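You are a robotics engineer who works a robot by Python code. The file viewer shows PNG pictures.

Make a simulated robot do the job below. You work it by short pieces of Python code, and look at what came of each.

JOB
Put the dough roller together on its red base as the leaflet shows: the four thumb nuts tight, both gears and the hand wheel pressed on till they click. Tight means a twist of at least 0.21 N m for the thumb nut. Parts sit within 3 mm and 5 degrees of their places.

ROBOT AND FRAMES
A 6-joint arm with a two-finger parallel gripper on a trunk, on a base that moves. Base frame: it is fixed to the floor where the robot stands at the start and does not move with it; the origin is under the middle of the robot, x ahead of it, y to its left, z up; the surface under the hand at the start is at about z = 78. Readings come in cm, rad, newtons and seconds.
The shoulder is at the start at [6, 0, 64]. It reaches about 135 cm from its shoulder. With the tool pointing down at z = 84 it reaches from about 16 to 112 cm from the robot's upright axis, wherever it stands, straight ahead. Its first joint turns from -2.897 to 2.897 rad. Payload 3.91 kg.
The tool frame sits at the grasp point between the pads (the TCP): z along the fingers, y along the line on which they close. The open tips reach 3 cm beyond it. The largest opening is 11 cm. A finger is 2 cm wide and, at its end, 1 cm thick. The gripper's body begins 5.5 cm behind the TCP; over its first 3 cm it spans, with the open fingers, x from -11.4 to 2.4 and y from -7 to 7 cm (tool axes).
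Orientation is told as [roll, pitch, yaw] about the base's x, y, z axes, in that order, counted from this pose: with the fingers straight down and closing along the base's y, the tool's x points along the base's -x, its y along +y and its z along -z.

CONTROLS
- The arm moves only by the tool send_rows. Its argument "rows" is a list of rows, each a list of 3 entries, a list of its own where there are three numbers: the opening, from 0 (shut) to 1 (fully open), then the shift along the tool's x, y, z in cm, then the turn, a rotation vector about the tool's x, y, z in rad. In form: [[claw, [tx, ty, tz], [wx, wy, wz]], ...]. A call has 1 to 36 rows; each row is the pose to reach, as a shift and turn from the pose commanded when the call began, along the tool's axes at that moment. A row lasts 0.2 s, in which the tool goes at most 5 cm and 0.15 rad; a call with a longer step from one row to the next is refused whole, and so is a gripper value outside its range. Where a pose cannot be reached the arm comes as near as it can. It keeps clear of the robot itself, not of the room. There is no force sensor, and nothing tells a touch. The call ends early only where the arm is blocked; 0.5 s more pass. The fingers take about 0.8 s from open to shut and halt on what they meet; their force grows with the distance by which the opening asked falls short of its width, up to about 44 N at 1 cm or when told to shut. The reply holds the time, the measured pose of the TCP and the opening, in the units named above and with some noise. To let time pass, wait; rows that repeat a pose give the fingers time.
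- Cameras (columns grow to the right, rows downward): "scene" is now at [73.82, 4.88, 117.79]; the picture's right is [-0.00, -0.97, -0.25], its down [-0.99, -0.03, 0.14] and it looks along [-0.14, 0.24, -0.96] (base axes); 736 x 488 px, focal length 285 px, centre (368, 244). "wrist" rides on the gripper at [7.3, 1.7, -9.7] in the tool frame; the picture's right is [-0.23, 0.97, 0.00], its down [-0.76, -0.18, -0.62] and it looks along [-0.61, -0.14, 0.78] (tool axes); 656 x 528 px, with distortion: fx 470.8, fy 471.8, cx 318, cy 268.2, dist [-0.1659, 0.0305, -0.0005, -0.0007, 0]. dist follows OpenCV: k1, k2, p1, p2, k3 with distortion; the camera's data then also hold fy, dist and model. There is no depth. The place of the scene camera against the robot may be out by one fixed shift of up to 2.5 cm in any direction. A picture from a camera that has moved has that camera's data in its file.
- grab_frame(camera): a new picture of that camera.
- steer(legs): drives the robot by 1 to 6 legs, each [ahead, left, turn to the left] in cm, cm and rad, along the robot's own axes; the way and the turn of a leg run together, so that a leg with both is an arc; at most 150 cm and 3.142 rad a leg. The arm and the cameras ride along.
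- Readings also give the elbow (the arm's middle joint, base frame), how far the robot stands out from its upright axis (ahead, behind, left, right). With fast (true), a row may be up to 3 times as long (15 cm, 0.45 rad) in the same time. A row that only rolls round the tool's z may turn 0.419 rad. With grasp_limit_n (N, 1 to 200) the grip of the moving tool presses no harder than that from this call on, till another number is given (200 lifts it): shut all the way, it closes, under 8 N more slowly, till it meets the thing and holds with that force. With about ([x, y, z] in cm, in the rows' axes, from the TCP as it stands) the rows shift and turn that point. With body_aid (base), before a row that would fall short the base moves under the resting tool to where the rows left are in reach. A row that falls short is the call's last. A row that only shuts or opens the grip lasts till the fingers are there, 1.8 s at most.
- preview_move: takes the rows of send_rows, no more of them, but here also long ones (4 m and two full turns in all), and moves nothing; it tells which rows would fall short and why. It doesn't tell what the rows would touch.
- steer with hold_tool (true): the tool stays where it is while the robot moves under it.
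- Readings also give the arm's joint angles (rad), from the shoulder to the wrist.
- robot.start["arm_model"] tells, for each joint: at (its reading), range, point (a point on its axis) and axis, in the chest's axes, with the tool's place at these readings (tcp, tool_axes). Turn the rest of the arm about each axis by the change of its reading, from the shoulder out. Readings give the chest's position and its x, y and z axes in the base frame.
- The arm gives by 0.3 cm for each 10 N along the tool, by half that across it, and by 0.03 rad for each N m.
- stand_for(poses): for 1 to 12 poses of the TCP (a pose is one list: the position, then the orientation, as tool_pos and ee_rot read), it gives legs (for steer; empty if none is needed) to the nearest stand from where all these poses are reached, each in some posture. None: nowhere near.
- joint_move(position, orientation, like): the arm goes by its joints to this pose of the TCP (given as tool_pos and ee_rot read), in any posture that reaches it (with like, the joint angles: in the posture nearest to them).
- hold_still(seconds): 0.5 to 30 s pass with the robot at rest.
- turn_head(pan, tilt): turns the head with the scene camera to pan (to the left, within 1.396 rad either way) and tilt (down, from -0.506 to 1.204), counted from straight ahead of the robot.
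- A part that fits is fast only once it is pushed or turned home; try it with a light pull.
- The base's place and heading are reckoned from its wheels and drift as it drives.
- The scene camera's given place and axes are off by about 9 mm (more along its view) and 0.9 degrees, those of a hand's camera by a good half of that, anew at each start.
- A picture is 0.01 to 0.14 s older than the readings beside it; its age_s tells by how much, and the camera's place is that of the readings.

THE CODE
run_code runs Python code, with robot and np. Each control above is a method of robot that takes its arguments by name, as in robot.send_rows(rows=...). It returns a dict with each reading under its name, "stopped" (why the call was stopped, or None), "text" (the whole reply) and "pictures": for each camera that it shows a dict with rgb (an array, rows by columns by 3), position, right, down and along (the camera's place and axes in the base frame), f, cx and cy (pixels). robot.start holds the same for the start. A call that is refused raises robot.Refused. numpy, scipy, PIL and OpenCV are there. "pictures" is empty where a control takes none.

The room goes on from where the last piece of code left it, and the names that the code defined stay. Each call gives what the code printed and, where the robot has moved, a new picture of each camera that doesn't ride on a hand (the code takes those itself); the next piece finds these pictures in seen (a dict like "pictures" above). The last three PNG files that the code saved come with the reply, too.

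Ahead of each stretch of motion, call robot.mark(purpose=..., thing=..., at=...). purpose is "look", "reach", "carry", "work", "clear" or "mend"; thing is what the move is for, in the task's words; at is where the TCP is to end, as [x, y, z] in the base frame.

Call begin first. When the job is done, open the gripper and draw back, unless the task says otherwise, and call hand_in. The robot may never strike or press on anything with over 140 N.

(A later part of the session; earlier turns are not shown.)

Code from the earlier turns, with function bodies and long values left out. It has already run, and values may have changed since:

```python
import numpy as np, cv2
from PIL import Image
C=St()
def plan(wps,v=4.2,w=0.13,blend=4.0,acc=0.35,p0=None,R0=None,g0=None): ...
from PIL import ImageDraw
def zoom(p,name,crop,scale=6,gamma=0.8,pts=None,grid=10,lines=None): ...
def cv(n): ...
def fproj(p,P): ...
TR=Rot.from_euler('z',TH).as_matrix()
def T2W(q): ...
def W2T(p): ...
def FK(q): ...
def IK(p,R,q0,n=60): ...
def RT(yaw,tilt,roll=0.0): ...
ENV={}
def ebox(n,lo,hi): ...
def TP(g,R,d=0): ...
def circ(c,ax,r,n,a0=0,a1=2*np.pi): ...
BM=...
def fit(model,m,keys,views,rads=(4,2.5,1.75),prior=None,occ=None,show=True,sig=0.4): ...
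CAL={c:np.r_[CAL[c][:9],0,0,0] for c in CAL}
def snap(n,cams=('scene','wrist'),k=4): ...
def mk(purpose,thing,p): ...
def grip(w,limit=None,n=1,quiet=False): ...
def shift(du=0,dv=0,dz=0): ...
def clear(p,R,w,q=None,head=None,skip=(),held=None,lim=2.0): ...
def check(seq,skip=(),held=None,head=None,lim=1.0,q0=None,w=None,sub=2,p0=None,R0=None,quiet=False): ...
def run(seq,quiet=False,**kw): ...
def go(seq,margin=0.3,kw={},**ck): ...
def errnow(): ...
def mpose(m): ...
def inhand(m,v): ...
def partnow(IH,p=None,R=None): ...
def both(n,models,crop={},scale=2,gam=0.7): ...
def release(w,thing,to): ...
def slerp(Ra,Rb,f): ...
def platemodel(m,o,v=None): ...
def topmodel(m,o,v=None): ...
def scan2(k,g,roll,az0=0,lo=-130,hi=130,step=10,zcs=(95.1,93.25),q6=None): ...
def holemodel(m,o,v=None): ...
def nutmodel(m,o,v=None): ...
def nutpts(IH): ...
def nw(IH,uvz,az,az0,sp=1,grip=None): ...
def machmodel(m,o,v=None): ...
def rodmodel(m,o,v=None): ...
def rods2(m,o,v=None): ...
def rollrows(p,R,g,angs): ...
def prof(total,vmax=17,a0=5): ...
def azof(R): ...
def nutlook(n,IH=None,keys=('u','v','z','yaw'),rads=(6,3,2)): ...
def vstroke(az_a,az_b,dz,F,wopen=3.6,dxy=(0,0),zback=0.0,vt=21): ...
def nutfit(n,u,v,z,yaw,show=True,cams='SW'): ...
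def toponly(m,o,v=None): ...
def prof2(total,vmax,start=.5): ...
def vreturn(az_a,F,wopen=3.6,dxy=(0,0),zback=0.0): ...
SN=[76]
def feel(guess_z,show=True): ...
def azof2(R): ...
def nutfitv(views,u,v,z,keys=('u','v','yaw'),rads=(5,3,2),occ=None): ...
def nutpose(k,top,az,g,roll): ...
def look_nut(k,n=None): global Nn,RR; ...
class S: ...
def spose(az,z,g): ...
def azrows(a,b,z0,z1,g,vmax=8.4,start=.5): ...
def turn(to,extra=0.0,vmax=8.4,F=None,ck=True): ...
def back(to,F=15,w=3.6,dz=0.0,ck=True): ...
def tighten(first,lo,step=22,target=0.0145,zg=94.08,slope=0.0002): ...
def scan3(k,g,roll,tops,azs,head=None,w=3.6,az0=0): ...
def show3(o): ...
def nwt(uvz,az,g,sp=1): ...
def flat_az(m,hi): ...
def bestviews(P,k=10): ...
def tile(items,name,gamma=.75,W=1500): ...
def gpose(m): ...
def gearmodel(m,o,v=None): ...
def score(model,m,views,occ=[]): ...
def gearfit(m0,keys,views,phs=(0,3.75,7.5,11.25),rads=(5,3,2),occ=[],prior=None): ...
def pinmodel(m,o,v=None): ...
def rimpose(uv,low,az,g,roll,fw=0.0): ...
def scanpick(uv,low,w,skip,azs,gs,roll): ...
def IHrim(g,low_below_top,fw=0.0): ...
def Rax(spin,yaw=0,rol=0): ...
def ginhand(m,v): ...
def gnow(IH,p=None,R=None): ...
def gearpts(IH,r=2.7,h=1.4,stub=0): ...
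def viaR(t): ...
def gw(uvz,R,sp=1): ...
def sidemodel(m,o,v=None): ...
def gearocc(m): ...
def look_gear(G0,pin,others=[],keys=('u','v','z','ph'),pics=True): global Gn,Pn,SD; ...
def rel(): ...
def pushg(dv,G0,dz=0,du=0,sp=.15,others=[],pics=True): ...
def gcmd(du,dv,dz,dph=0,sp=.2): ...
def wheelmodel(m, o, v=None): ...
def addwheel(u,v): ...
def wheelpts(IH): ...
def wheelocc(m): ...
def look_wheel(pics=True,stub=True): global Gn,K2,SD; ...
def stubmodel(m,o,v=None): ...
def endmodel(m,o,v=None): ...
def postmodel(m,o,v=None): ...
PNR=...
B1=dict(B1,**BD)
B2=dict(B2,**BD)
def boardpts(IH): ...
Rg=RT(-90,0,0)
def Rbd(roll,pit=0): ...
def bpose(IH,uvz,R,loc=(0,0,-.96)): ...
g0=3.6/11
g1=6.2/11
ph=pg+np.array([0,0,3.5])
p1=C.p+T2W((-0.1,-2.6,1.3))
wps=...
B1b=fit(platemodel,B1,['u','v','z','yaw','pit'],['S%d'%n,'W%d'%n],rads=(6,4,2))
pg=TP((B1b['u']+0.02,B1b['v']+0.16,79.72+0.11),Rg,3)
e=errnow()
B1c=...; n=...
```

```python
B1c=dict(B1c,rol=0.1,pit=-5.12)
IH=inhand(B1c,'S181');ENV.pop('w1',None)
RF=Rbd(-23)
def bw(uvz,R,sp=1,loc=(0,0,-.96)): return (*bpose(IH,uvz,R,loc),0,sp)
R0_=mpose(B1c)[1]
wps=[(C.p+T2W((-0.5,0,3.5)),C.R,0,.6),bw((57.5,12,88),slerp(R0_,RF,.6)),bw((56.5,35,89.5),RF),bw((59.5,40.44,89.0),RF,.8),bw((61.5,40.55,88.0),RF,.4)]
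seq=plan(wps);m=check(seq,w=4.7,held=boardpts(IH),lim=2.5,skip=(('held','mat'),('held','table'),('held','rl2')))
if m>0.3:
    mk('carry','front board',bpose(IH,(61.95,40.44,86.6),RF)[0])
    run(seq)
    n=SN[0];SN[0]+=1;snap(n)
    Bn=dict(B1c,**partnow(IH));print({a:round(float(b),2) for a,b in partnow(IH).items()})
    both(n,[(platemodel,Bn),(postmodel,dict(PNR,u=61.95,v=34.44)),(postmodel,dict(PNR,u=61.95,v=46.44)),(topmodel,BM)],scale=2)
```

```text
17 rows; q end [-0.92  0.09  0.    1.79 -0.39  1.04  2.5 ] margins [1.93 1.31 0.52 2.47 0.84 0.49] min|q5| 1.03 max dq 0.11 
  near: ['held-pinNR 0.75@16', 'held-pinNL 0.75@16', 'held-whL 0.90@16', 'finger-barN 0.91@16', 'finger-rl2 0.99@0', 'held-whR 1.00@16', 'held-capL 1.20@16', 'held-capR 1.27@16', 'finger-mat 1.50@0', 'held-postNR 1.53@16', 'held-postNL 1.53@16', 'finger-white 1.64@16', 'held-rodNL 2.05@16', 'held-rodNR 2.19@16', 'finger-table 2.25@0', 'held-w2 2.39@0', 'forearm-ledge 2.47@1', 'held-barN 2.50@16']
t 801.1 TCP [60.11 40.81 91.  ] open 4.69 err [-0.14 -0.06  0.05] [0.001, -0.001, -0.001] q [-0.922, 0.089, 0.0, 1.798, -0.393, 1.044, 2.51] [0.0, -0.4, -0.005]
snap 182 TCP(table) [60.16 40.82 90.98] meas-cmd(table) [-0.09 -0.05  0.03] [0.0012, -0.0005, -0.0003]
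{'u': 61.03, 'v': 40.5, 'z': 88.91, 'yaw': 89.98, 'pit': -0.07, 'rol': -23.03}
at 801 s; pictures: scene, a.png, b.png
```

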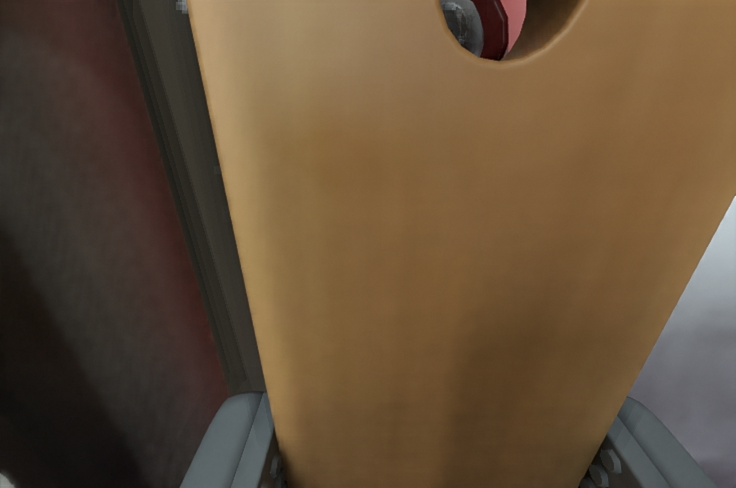

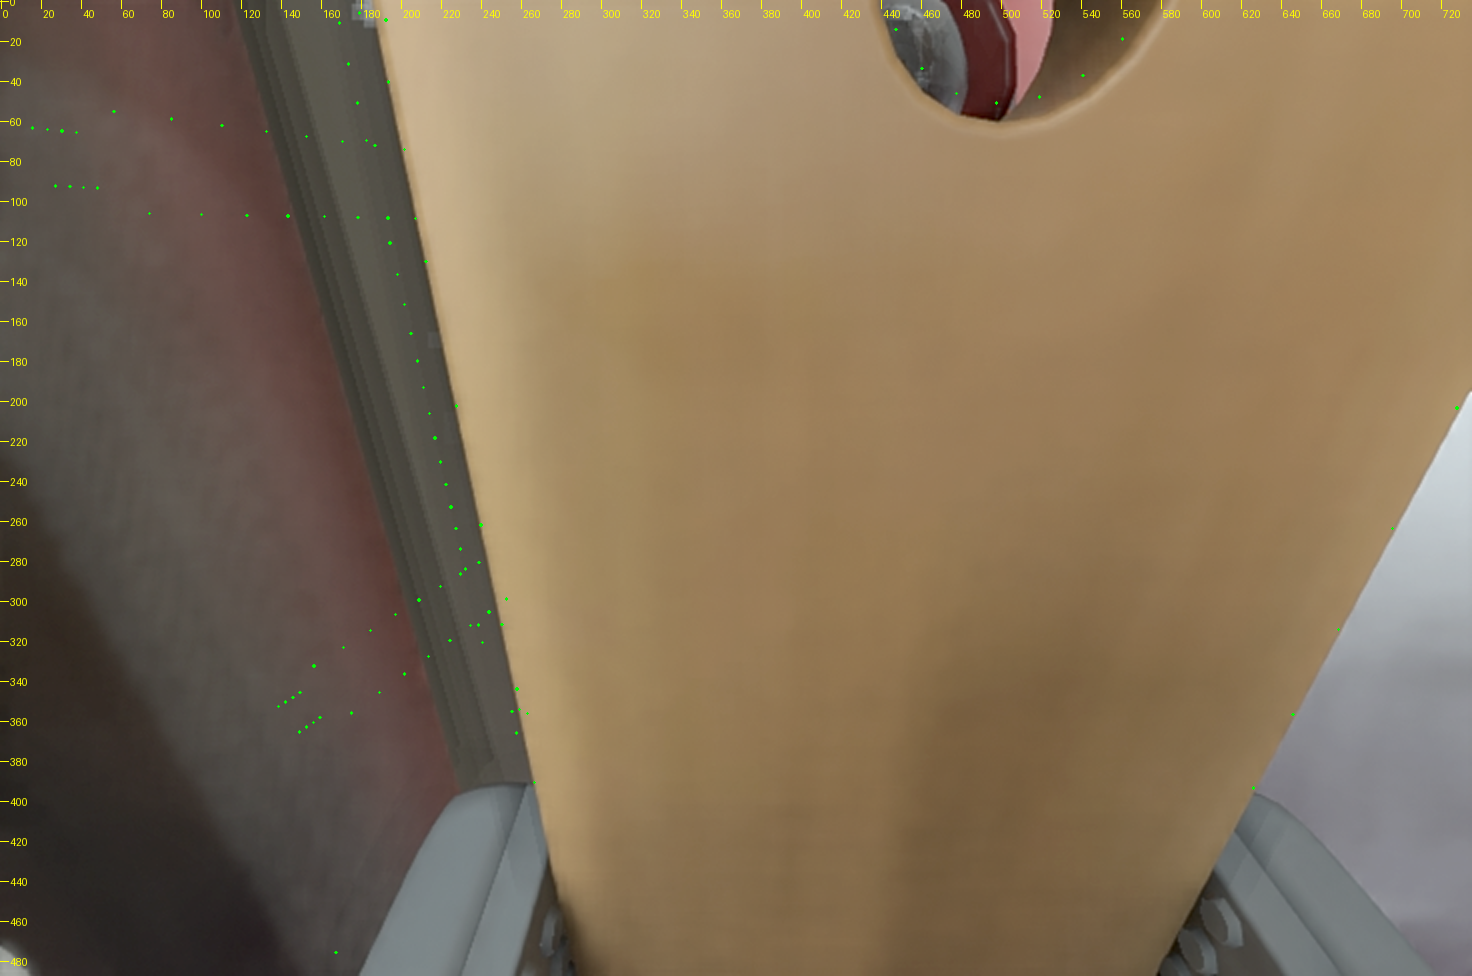

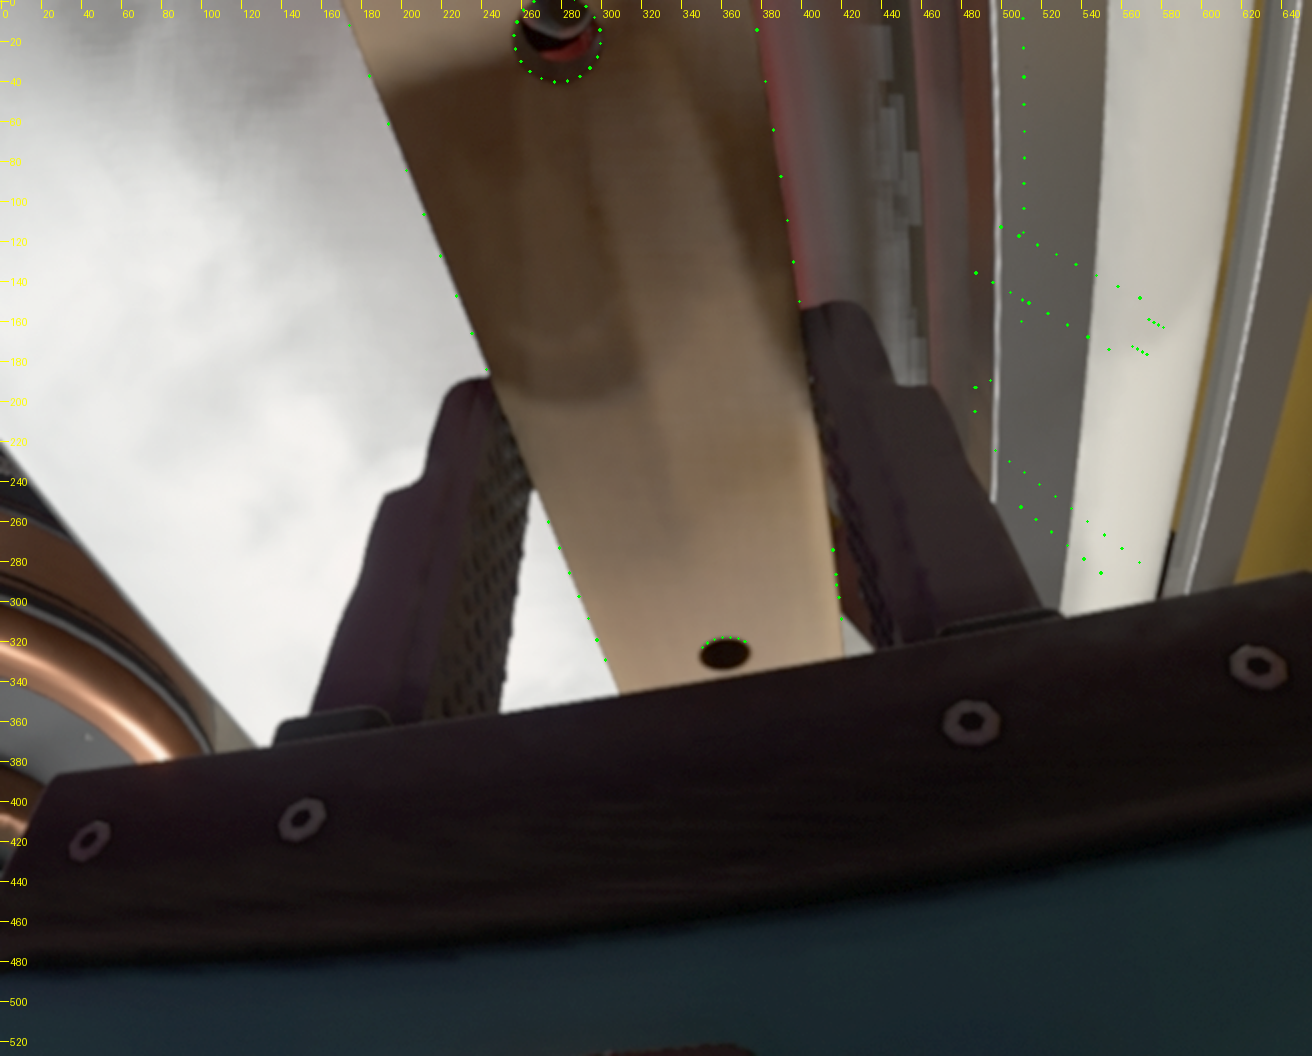

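```python
def overl(v,name,crop,sc,ms,gamma=.6):
    q=cv(v);zoom(q,name,crop,sc,gamma,grid=10);im=Image.open(name);d=ImageDraw.Draw(im)
    for P,col in ms:
        for u,w_ in fproj(q,P):
            x,y=(u-crop[0]+.5)*sc,(w_-crop[1]+.5)*sc;d.ellipse([x-1.5,y-1.5,x+1.5,y+1.5],fill=col)
    im.save(name)
def pinrings(u,v):
    Z=[0,0,1];return [(circ(T2W((u,v,86.19)),Z,.78,48)[0],(0,255,0)),(circ(T2W((u,v,86.19)),Z,.45,32)[0],(0,255,255)),(circ(T2W((u,v,86.96)),Z,.45,32)[0],(255,255,0)),(circ(T2W((u,v,87.18)),Z,.24,20)[0],(255,0,255))]
def holerings(m,s):
    c,R=mpose(m);return [(circ(c+R@np.array([s*6,0,z]),R[:,2],.53,48)[0],(255,255,255)) for z in (0,-.96)]
overl('S182','a.png',(380,0,620,100),5,pinrings(61.95,34.44)+holerings(Bn,-1))
overl('W182','b.png',(240,0,320,55),14,pinrings(61.95,46.44)+holerings(Bn,1))
```

```text
at 801 s; pictures: a.png, b.png
```

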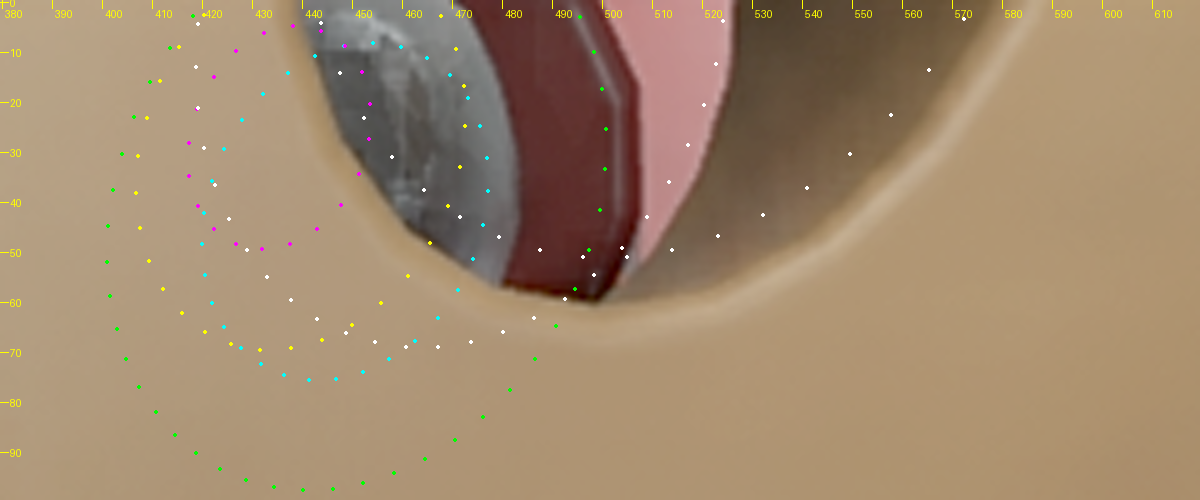

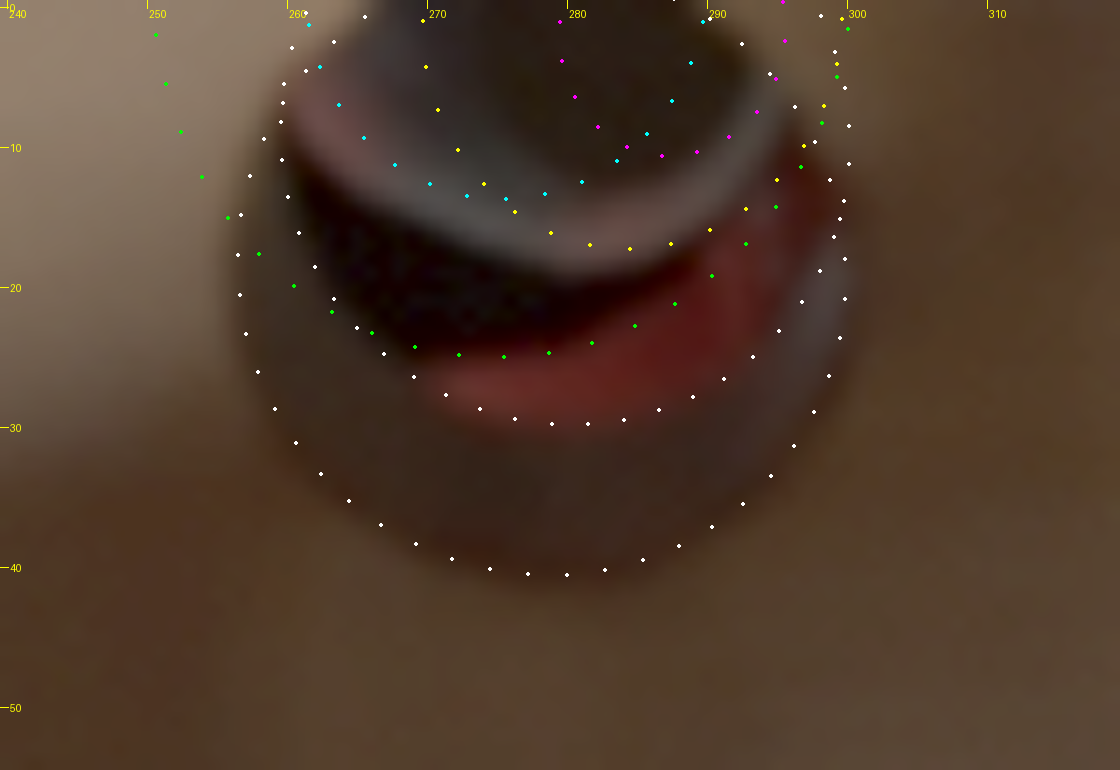

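```python
seq=plan([(shift(0.52,-0.1,-0.45),C.R,0,.25),(shift(0.52,-0.1,-1.2),C.R,0,.12)],blend=0.25)
go(seq,0.2,w=4.7,lim=1.2)
n=SN[0];SN[0]+=1;snap(n)
Bn=dict(B1c,**partnow(IH));print({a:round(float(b),2) for a,b in partnow(IH).items()})
overl('S%d'%n,'a.png',(380,0,620,100),5,pinrings(61.87,34.44)+holerings(Bn,-1))
overl('W%d'%n,'b.png',(240,0,320,55),14,pinrings(61.87,46.41)+holerings(Bn,1))
```

```text
3 rows; q end [-0.91  0.1   0.    1.8  -0.39  1.02  2.51] margins [1.95 1.56 0.76 2.47 0.97 0.5 ] min|q5| 1.02 max dq 0.01 
  near: ['finger-barN 0.47@0']
t 802.3 TCP [60.78 40.72 89.61] open 4.69 err [ 0.02 -0.05 -0.14] [0.002, 0.003, 0.001] q [-0.913, 0.098, 0.0, 1.808, -0.391, 1.023, 2.506] [0.0, -0.4, -0.005]
snap 183 TCP(table) [60.73 40.7  89.69] meas-cmd(table) [-0.03 -0.07 -0.06] [0.002, 0.0032, 0.0009]
{'u': 61.61, 'v': 40.39, 'z': 87.62, 'yaw': 90.05, 'pit': -0.12, 'rol': -22.81}
at 802 s; pictures: scene, a.png, b.png
```

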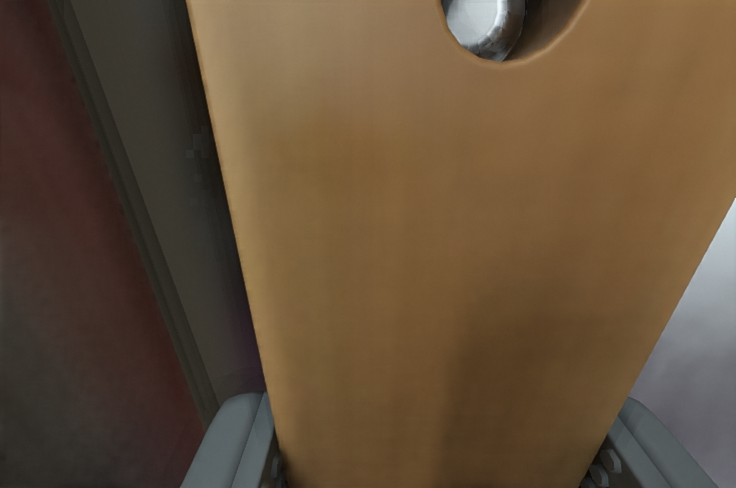

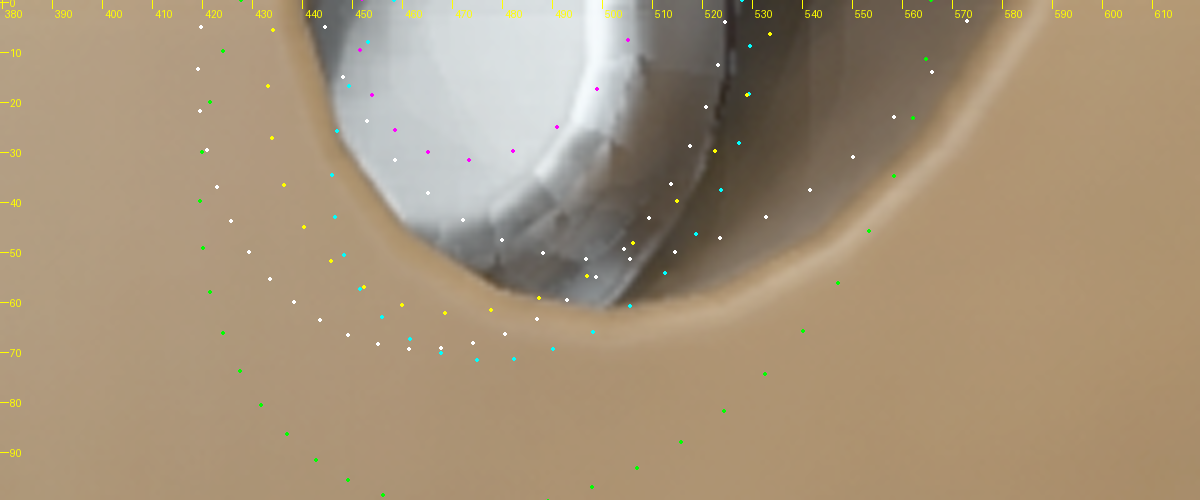

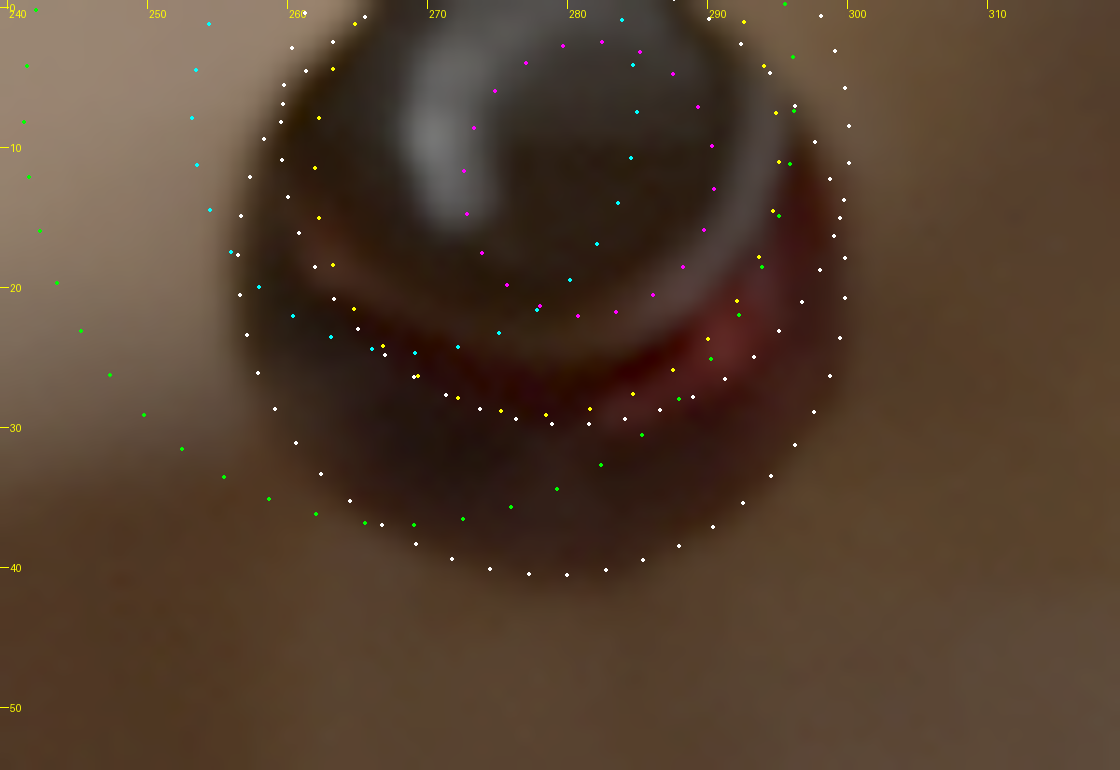

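```python
cc=W2T(C.p+C.R@IH[0]+C.R@IH[1]@np.array([0,0,-.96]));print(cc)
w_=bw((cc[0]-0.02,cc[1]+0.06,cc[2]-0.2),Rbd(-20),.15)
go(plan([w_]),0.2,w=5.25,lim=1.2)
release(5.3,'front board',C.p-C.R[:,2]*6)
n=SN[0];SN[0]+=1;snap(n)
BF=dict(B1c,u=61.95,v=40.44,z=87.15,yaw=90,pit=0,rol=0)
both(n,[(platemodel,BF)],scale=1.5)
```

```text
[62.02 40.45 86.8 ]
3 rows; q end [-0.9   0.12  0.    1.78 -0.34  1.06  2.46] margins [1.95 1.57 0.76 2.48 0.95 0.5 ] min|q5| 1.03 max dq 0.02 
  near: ['finger-barN 0.38@2']
t 803.3 TCP [60.92 40.6  89.85] open 4.69 err [ 0.01 -0.22  0.24] [0.004, -0.002, 0.001] q [-0.901, 0.108, 0.0, 1.789, -0.34, 1.054, 2.463] [0.0, -0.4, -0.005]
t 803.9 TCP [61.01 40.58 89.52] open 5.28 err [ 0.11 -0.25 -0.09] [0.004, -0.0, 0.001] q [-0.899, 0.112, 0.0, 1.791, -0.339, 1.052, 2.463] [0.01, -0.4, -0.005]
snap 184 TCP(table) [61.   40.59 89.55] meas-cmd(table) [ 0.1  -0.23 -0.06] [0.0042, 0.0006, 0.0016]
at 804 s; pictures: scene, a.png, b.png
```

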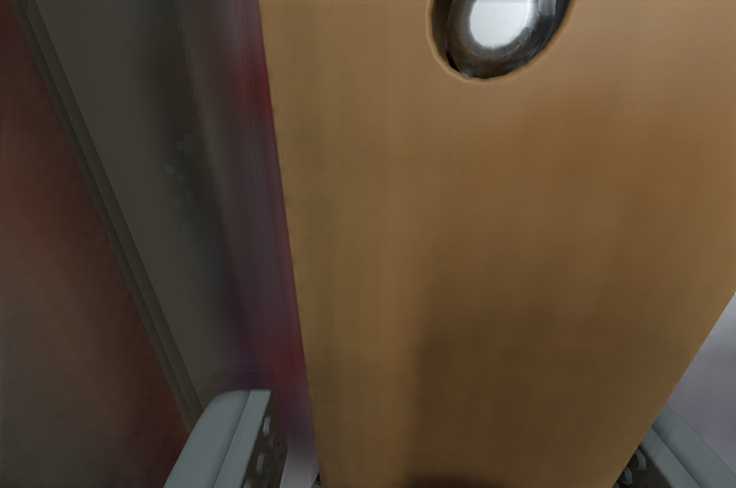

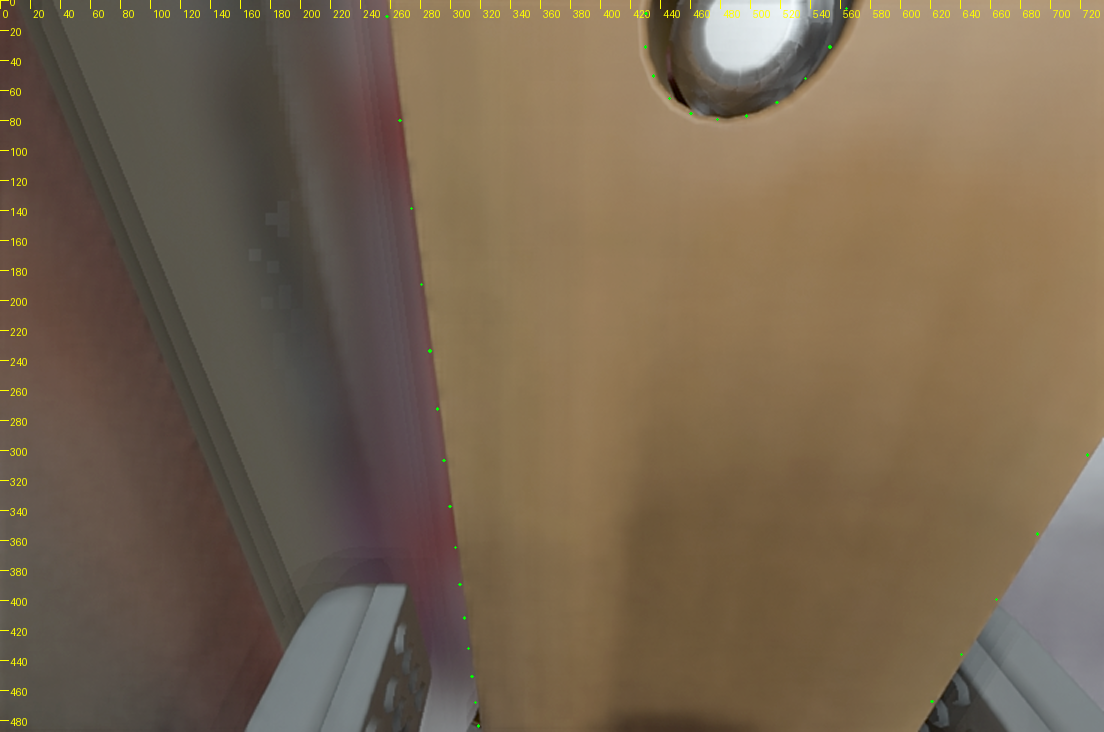

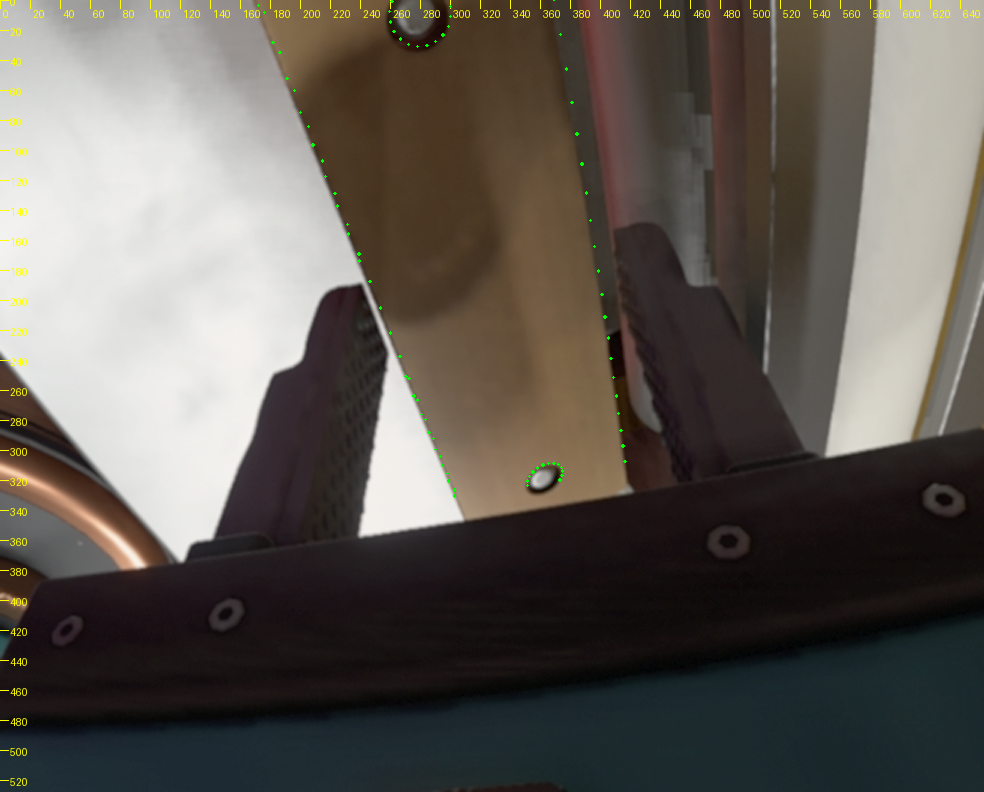

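```python
BF=fit(platemodel,BF,['u','v','z','yaw','pit','rol'],['S184','W184'],rads=(6,3,2))
ebox('bF',(59.5,32.4,86.15),(64.4,48.5,87.2))
GB_=41
pg,Rg=rimpose((B2['u'],B2['v']+7.98-0.72),B2['z']-0.85,-90,GB_,0)
c_,R_=mpose(dict(B2,yaw=90));IHp=(Rg.T@(c_-pg),Rg.T@R_);print(IHp)
q,e=IK(pg,Rg,np.array([0,0,0,1.9,-.7,1.2,1.5]));print(q,[(k,d) for k,d in clear(pg,Rg,6,q,None,(),None,2).items()])
H1=(-6,0,-.96)
for al,th,dz,dv,head in ((25.5,5,0,0,None),(26,5,0,0,None),(26,6,0,0,None),(26.5,6,0,0,None),(26,6,0,0,(0,0)),(26,6,1,0,(0,0)),(26,6,1,0,(0,-.2)),(26,6,3,0,(0,0)),(26,6,7.5,.9,None),(26,6,4,.9,None)):
    p,R=bpose(IHp,(75.15,34.48+dv,86.85+dz),Rbd(-th,-al),H1);q,e=IK(p,R,np.array([-.6,0,0,1.6,0,1.2,2.]))
    print(al,th,dz,dv,head,np.round(W2T(p),2),np.round(TR.T@R[:,2],2),np.round(q,2),[(k[0]+'-'+k[1],d) for k,d in sorted(clear(p,R,5.3,q,head,(),boardpts(IHp),2.0).items(),key=lambda a:a[1]) if k[1] not in('pinFR','postFR')][:9])
```

```text
{'u': (61.886, 0.004), 'v': (40.424, 0.004), 'z': (87.136, 0.007), 'yaw': (90.214, 0.041), 'pit': (0.058, 0.117), 'rol': (-0.685, 0.15)} [('S184', 26, 0.12), ('W184', 70, 0.38)]
(array([-5.04,  0.  ,  7.12]), array([[ 0.75,  0.  , -0.66],
       [ 0.  , -1.  ,  0.  ],
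       [-0.66, -0.  , -0.75]]))
[-0.16  0.08  0.    2.04 -0.79  1.17  1.95] [(('finger', 'table'), 1.74), (('finger', 'mat'), 0.99), (('finger', 'w2'), 0.41)]
25.5 5 0 0 None [74.89 46.24 95.81] [ 0.07 -0.27 -0.96] [-0.82  0.47  0.    1.17 -0.26  1.62  2.28] [('finger-barF', -0.08), ('rail-wall', 0.26), ('held-whR', 0.34), ('held-barF', 0.42), ('head-ledge', 0.62), ('held-brR', 1.1), ('finger-white', 1.34), ('finger-nutFL', 1.39), ('held-rodFR', 1.52)]
26 5 0 0 None [74.89 46.17 95.91] [ 0.07 -0.26 -0.96] [-0.82  0.47  0.    1.17 -0.25  1.61  2.28] [('finger-barF', 0.03), ('rail-wall', 0.26), ('held-whR', 0.34), ('held-barF', 0.42), ('head-ledge', 0.43), ('held-brR', 1.1), ('finger-white', 1.4), ('finger-nutFL', 1.49), ('held-rodFR', 1.52)]
26 6 0 0 None [74.83 46.17 95.9 ] [ 0.08 -0.26 -0.96] [-0.82  0.46  0.    1.18 -0.26  1.6   2.3 ] [('finger-barF', -0.03), ('held-whR', 0.36), ('rail-wall', 0.37), ('held-barF', 0.4), ('head-ledge', 0.42), ('held-brR', 1.09), ('finger-white', 1.37), ('finger-nutFL', 1.44), ('held-rodFR', 1.52)]
26.5 6 0 0 None [74.83 46.09 96.  ] [ 0.08 -0.25 -0.96] [-0.82  0.46  0.    1.18 -0.25  1.59  2.29] [('finger-barF', 0.07), ('head-ledge', 0.23), ('held-whR', 0.36), ('rail-wall', 0.37), ('held-barF', 0.4), ('held-brR', 1.08), ('finger-white', 1.44), ('held-rodFR', 1.53), ('finger-nutFL', 1.54)]
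26 6 0 0 (0, 0) [74.83 46.17 95.9 ] [ 0.08 -0.26 -0.96] [-0.82  0.46  0.    1.18 -0.26  1.6   2.3 ] [('head-ledge', -0.31), ('finger-barF', -0.03), ('held-whR', 0.36), ('rail-wall', 0.37), ('held-barF', 0.4), ('held-brR', 1.09), ('finger-white', 1.39), ('finger-nutFL', 1.45), ('held-rodFR', 1.52)]
26 6 1 0 (0, 0) [74.83 46.17 96.9 ] [ 0.08 -0.26 -0.96] [-0.82  0.46  0.    1.16 -0.26  1.62  2.29] [('head-ledge', -0.56), ('held-whR', 0.36), ('rail-wall', 0.37), ('held-barF', 0.4), ('finger-barF', 0.97), ('held-rodFR', 1.52), ('held-nutFL', 1.63), ('finger-wall', 1.65), ('held-white', 1.7)]
26 6 1 0 (0, -0.2) [74.83 46.17 96.9 ] [ 0.08 -0.26 -0.96] [-0.82  0.46  0.    1.16 -0.26  1.62  2.29] [('head-ledge', -1.01), ('held-whR', 0.36), ('rail-wall', 0.37), ('held-barF', 0.4), ('finger-barF', 0.97), ('head-sheet0', 1.06), ('held-rodFR', 1.52), ('held-nutFL', 1.63), ('finger-wall', 1.65)]
26 6 3 0 (0, 0) [74.83 46.17 98.9 ] [ 0.08 -0.26 -0.96] [-0.82  0.46  0.    1.12 -0.26  1.65  2.28] [('head-ledge', -1.01), ('held-whR', 0.36), ('rail-wall', 0.37), ('held-barF', 0.4), ('held-capR', 0.46), ('head-sheet0', 1.2), ('held-rodFR', 1.52), ('finger-wall', 1.65), ('held-white', 1.7)]
26 6 7.5 0.9 None [ 74.83  47.07 103.4 ] [ 0.08 -0.26 -0.96] [-0.83  0.49  0.    1.01 -0.26  1.75  2.27] [('rail-wall', 0.37), ('held-barF', 0.99), ('held-nutFR', 1.21), ('finger-wall', 1.63)]
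26 6 4 0.9 None [74.83 47.07 99.9 ] [ 0.08 -0.26 -0.96] [-0.83  0.48  0.    1.09 -0.26  1.68  2.28] [('rail-wall', 0.37), ('held-barF', 0.4), ('held-capR', 1.25), ('held-whR', 1.39), ('finger-wall', 1.63), ('held-white', 1.75), ('head-ledge', 1.77)]
at 804 s; pictures: none, as the robot has not moved
```

```python
for GB_ in (44,46,48):
    pg,Rg=rimpose((B2['u'],B2['v']+7.98-0.72),B2['z']-0.8,-90,GB_,0)
    c_,R_=mpose(dict(B2,yaw=90));IHp=(Rg.T@(c_-pg),Rg.T@R_)
    for al,th,dz,dv,head in ((26.3,5.5,0,0,None),(26.3,5.5,0,0,(0,0.1)),(26.3,5.5,1,0,(0,0.1)),(26.3,5.5,3,0,(0,0.1)),(26.3,5.5,7.5,.7,None),(26.3,5.5,7.5,.7,(0,0.1))):
        p,R=bpose(IHp,(75.15,34.48+dv,86.8+dz),Rbd(-th,-al),H1);q,e=IK(p,R,np.array([-.6,0,0,1.6,0,1.2,2.]))
        print(GB_,dz,dv,head,[(k[0]+'-'+k[1],d) for k,d in sorted(clear(p,R,5.3,q,head,(),None,2.5).items(),key=lambda a:a[1]) if k[1] not in('pinFR','postFR','white','nutFL')][:9])
# heights by joint readings at the front board
for q_ in ([-0.922,0.089,0,1.798,-0.393,1.044,2.51],[-0.913,0.098,0,1.808,-0.391,1.023,2.506],[-0.901,0.108,0,1.789,-0.34,1.054,2.463],[-0.899,0.112,0,1.791,-0.339,1.052,2.463]):
    p_,R_,_,_=FK(np.array(q_));print(W2T(p_),W2T(p_+R_@IH[0]+R_@IH[1]@np.array([0,0,-.96])))
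print(CAL['scene'])
```

```text
44 0 0 None [('finger-barF', 0.06), ('rail-wall', 0.28), ('head-ledge', 1.13), ('finger-wall', 1.6), ('finger-rodFL', 2.36), ('cam-wall', 2.43), ('finger-capL', 2.48)]
44 0 0 (0, 0.1) [('finger-barF', 0.06), ('rail-wall', 0.28), ('head-ledge', 0.36), ('finger-wall', 1.62), ('finger-rodFL', 2.36), ('cam-wall', 2.43), ('finger-capL', 2.48)]
44 1 0 (0, 0.1) [('head-ledge', 0.15), ('rail-wall', 0.28), ('finger-barF', 1.06), ('finger-wall', 1.62), ('cam-wall', 2.43)]
44 3 0 (0, 0.1) [('head-ledge', -0.15), ('rail-wall', 0.28), ('finger-wall', 1.62), ('head-sheet0', 2.15), ('cam-wall', 2.43)]
44 7.5 0.7 None [('rail-wall', 0.28), ('finger-wall', 1.6), ('cam-lwall', 2.36), ('cam-wall', 2.43)]
44 7.5 0.7 (0, 0.1) [('head-ledge', 0.11), ('rail-wall', 0.28), ('finger-wall', 1.62), ('head-sheet0', 2.09), ('cam-lwall', 2.36), ('cam-wall', 2.43)]
46 0 0 None [('finger-barF', 0.06), ('rail-wall', 0.26), ('finger-wall', 1.59), ('head-ledge', 1.71), ('finger-rodFL', 2.27), ('cam-wall', 2.39), ('finger-capL', 2.47)]
46 0 0 (0, 0.1) [('finger-barF', 0.06), ('rail-wall', 0.26), ('head-ledge', 0.83), ('finger-wall', 1.61), ('finger-rodFL', 2.26), ('cam-wall', 2.39), ('finger-capL', 2.47)]
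46 1 0 (0, 0.1) [('rail-wall', 0.26), ('head-ledge', 0.58), ('finger-barF', 1.06), ('finger-wall', 1.61), ('cam-wall', 2.39)]
46 3 0 (0, 0.1) [('head-ledge', 0.1), ('rail-wall', 0.26), ('finger-wall', 1.61), ('cam-wall', 2.39)]
46 7.5 0.7 None [('rail-wall', 0.26), ('finger-wall', 1.59), ('cam-lwall', 1.96), ('cam-wall', 2.39)]
46 7.5 0.7 (0, 0.1) [('rail-wall', 0.26), ('head-ledge', 0.6), ('finger-wall', 1.61), ('cam-lwall', 1.96), ('cam-wall', 2.39), ('head-sheet0', 2.47)]
48 0 0 None [('finger-barF', 0.06), ('rail-wall', 0.24), ('finger-wall', 1.59), ('finger-rodFL', 2.17), ('cam-lwall', 2.28), ('head-ledge', 2.3), ('cam-wall', 2.34), ('finger-capL', 2.46)]
48 0 0 (0, 0.1) [('finger-barF', 0.06), ('rail-wall', 0.24), ('head-ledge', 1.28), ('finger-wall', 1.61), ('finger-rodFL', 2.17), ('cam-lwall', 2.28), ('cam-wall', 2.34), ('finger-capL', 2.46)]
48 1 0 (0, 0.1) [('rail-wall', 0.24), ('head-ledge', 1.0), ('finger-barF', 1.06), ('finger-wall', 1.61), ('cam-lwall', 2.28), ('cam-wall', 2.34)]
48 3 0 (0, 0.1) [('rail-wall', 0.24), ('head-ledge', 0.45), ('finger-wall', 1.61), ('cam-lwall', 2.28), ('cam-wall', 2.34)]
48 7.5 0.7 None [('rail-wall', 0.24), ('cam-lwall', 1.58), ('finger-wall', 1.59), ('cam-wall', 2.34), ('forearm-lwall', 2.41)]
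48 7.5 0.7 (0, 0.1) [('rail-wall', 0.24), ('head-ledge', 1.1), ('cam-lwall', 1.58), ('finger-wall', 1.61), ('cam-wall', 2.34), ('forearm-lwall', 2.41)]
[59.88 40.93 91.16] [61.15 40.61 88.22]
[60.42 40.75 90.03] [61.68 40.45 87.08]
[60.54 40.73 90.03] [61.66 40.44 87.02]
[60.67 40.69 89.64] [61.77 40.39 86.63]
[-0.17 -0.33 -1.26 -0.01 -0.01 -0.    1.33  0.21 -1.11  0.   -0.24 -0.42]
at 804 s; pictures: none, as the robot has not moved
```

```python
GB_=46
pg,Rg=rimpose((B2['u'],B2['v']+7.98-0.72),B2['z']-0.8,-90,GB_,0)
ph=pg-Rg[:,2]*1.0+np.array([0,0,3.0]);Ra=C.R
g0=5.3/11;g1=6.2/11
p1=C.p-C.R[:,2]*3.0+T2W((-0.15,0,0))
wps=[(p1,C.R,g0,.5),(T2W((57,33,95)),slerp(Ra,Rg,.15),g1),(T2W((58,10,92)),slerp(Ra,Rg,.7),g1),(T2W((63,-10,88)),Rg,g1),(ph,Rg,g1,.8)]
print(check(plan(wps,blend=3),lim=2.5))
```

```text
18 rows; q end [-0.2   0.06  0.    2.01 -0.86  1.26  1.97] margins [1.95 1.42 0.56 2.01 0.6  0.54] min|q5| 1.07 max dq 0.06 
  near: ['finger-bF 0.24@0', 'finger-barN 0.33@0', 'finger-white 1.28@0', 'finger-nutNR 2.18@4', 'finger-steel 2.40@0']
0.24
at 804 s; pictures: none, as the robot has not moved
```

```python
import inspect
seq=plan(wps,blend=3)
mk('reach','back board',pg)
go(seq,0.2)
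n=SN[0];SN[0]+=1;snap(n)
B2n=fit(platemodel,B2,['u','v','z','yaw'],['S%d'%n,'W%d'%n])
both(n,[(platemodel,B2n)],scale=2)
print(n,B2n)
```

```text
18 rows; q end [-0.2   0.06  0.    2.01 -0.86  1.26  1.97] margins [1.95 1.42 0.56 2.01 0.6  0.54] min|q5| 1.07 max dq 0.06 
  near: ['finger-bF 0.24@0', 'finger-barN 0.33@0']
t 808.4 TCP [ 64.38 -13.76  86.19] open 6.22 err [ 0.11 -0.32 -0.19] [0.003, -0.001, 0.001] q [-0.202, 0.056, 0.0, 2.016, -0.857, 1.253, 1.97] [0.0, -0.4, -0.005]
snap 185 TCP(table) [ 64.3  -13.7   86.21] meas-cmd(table) [ 0.04 -0.25 -0.17] [0.0023, -0.0002, 0.0001]
{'u': (64.399, 0.004), 'v': (-22.862, 0.006), 'z': (80.677, 0.005), 'yaw': (90.042, 0.046)} [('S185', 96, 0.21), ('W185', 112, 0.35)]
185 {'u': np.float64(64.39942307167054), 'v': np.float64(-22.862257817382282), 'z': np.float64(80.67650370096563), 'yaw': np.float64(90.04232532283945), 'pit': 0, 'rol': 0, 'a': 7.98, 'b': 2.4, 'h': 0.96, 'x': 6.0, 'r': 0.53}
at 808 s; pictures: scene, a.png, b.png
```

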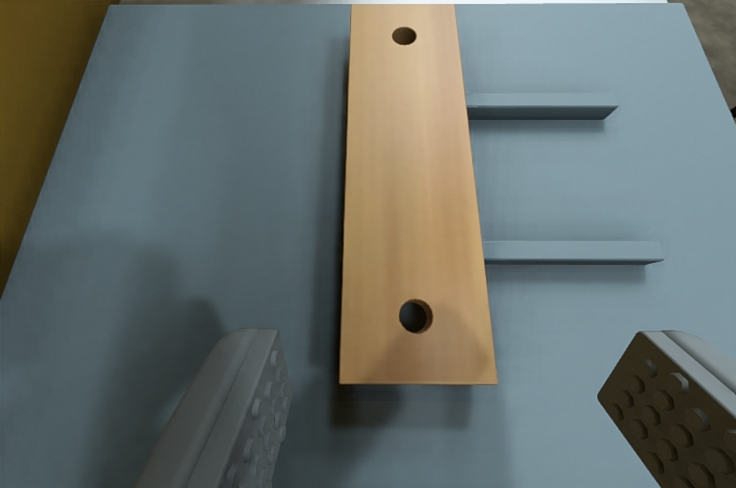

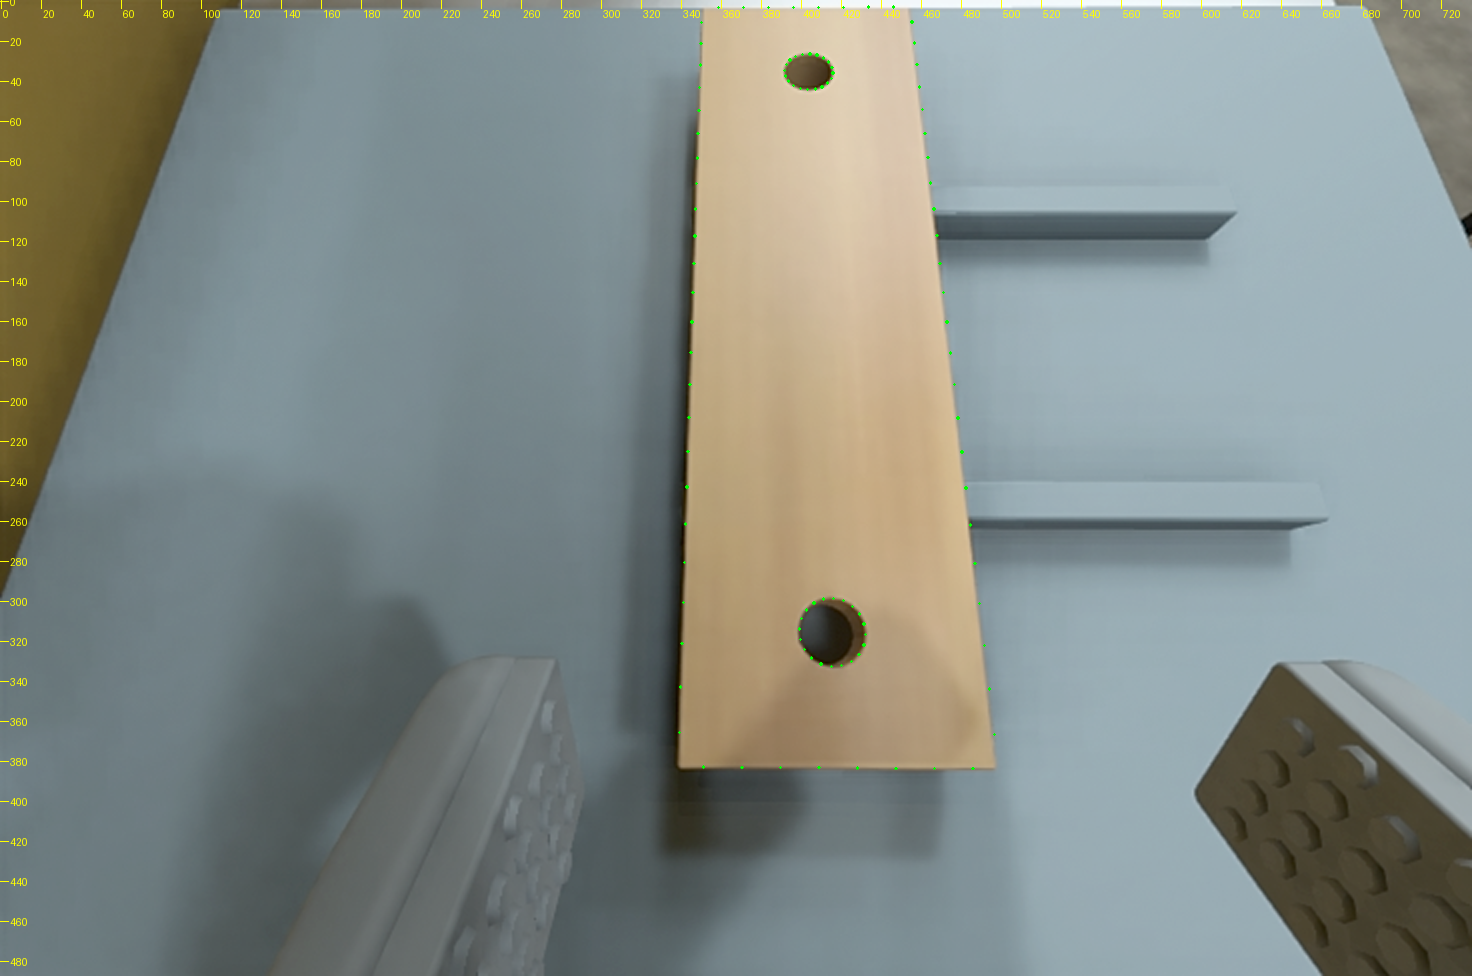

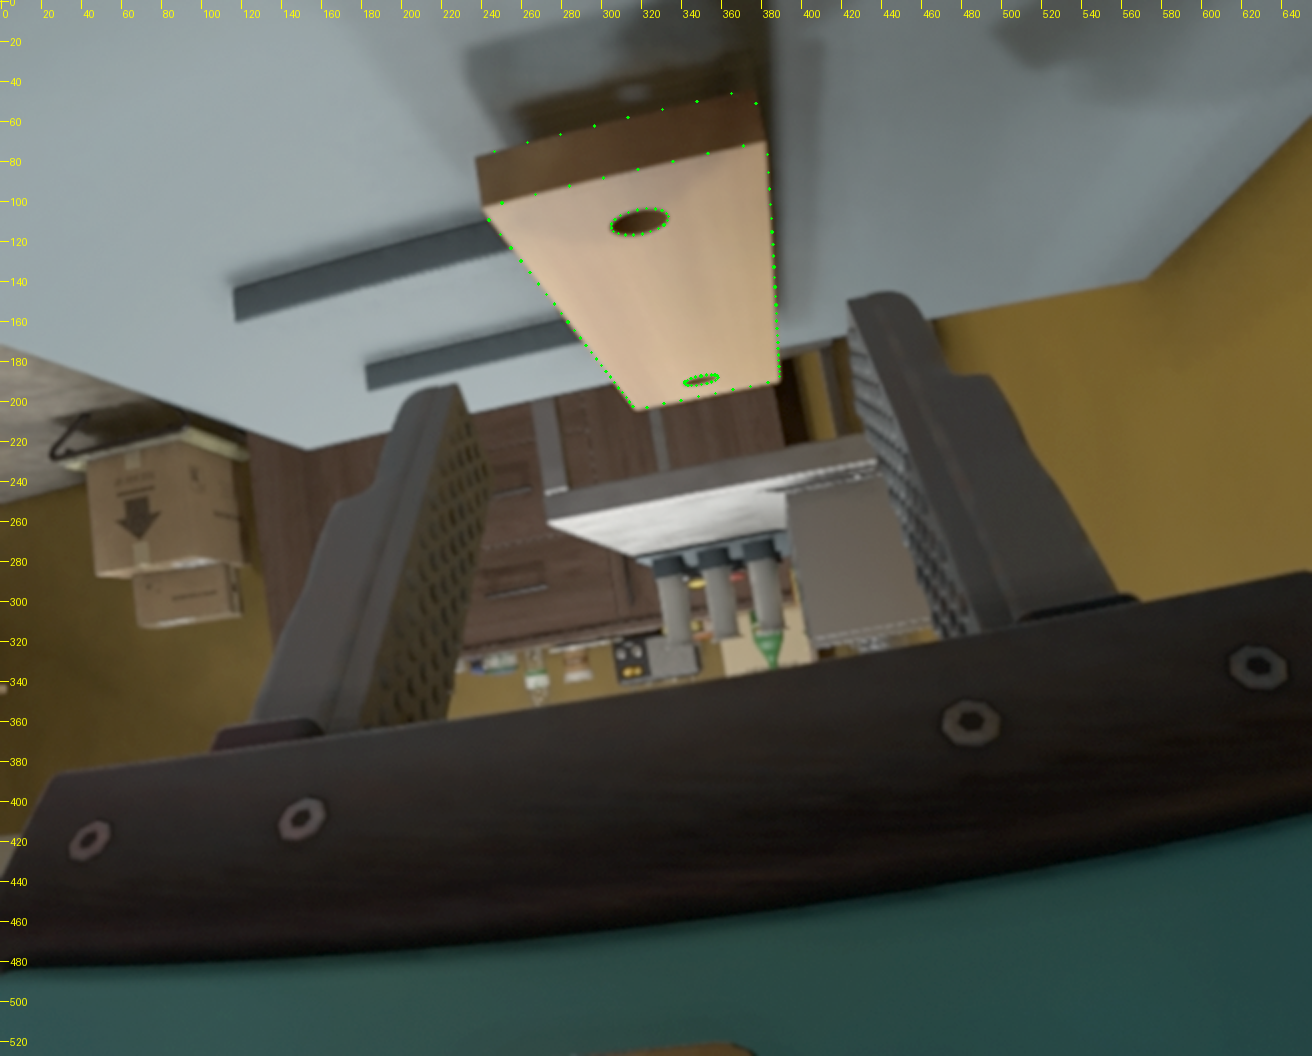

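```python
B2=B2n
ENV['w2']=ENV['w2'] if False else ENV['w2']
print(ENV['w2'])
pg,Rg=rimpose((B2['u'],B2['v']+7.98-0.72),B2['z']-0.8,-90,46,0)
e=W2T(C.mp-C.p);print(e,W2T(pg))
pc=pg-T2W(e*np.array([1,0.8,0.8]))
seq=plan([(pc,Rg,6.0/11,0.5)])
print(check(seq,skip=('w2',)))
mk('reach','back board',pg)
run(seq)
n=SN[0];SN[0]+=1;snap(n)
B2m=fit(platemodel,B2,['u','v','z','yaw'],['S%d'%n,'W%d'%n])
both(n,[(platemodel,B2m)],scale=2)
print(n,W2T(C.mp-pg))
```

```text
('b', array([ 61.9, -30.9,  79.8]), array([ 66.85, -14.95,  80.75]))
[ 0.04 -0.25 -0.17] [ 64.4  -14.14  82.68]
3 rows; q end [-0.19  0.09  0.    2.05 -0.88  1.21  2.02] margins [2.66 1.53 0.52 1.99 0.76 0.98] min|q5| 1.21 max dq 0.02 
  near: []
9
t 809.7 TCP [ 64.39 -14.05  82.72] open 5.99 err [ 0.03 -0.11 -0.1 ] [0.001, 0.0, 0.001] q [-0.195, 0.086, 0.0, 2.053, -0.876, 1.208, 2.019] [0.0, -0.4, -0.005]
snap 186 TCP(table) [ 64.39 -14.05  82.72] meas-cmd(table) [ 0.03 -0.11 -0.1 ] [0.0013, 0.0017, -0.0005]
{'u': (64.322, 0.005), 'v': (-22.787, 0.004), 'z': (80.692, 0.005), 'yaw': (90.081, 0.054)} [('S186', 56, 0.38), ('W186', 110, 0.32)]
186 [-0.01  0.09  0.04]
at 810 s; pictures: scene, a.png, b.png
```

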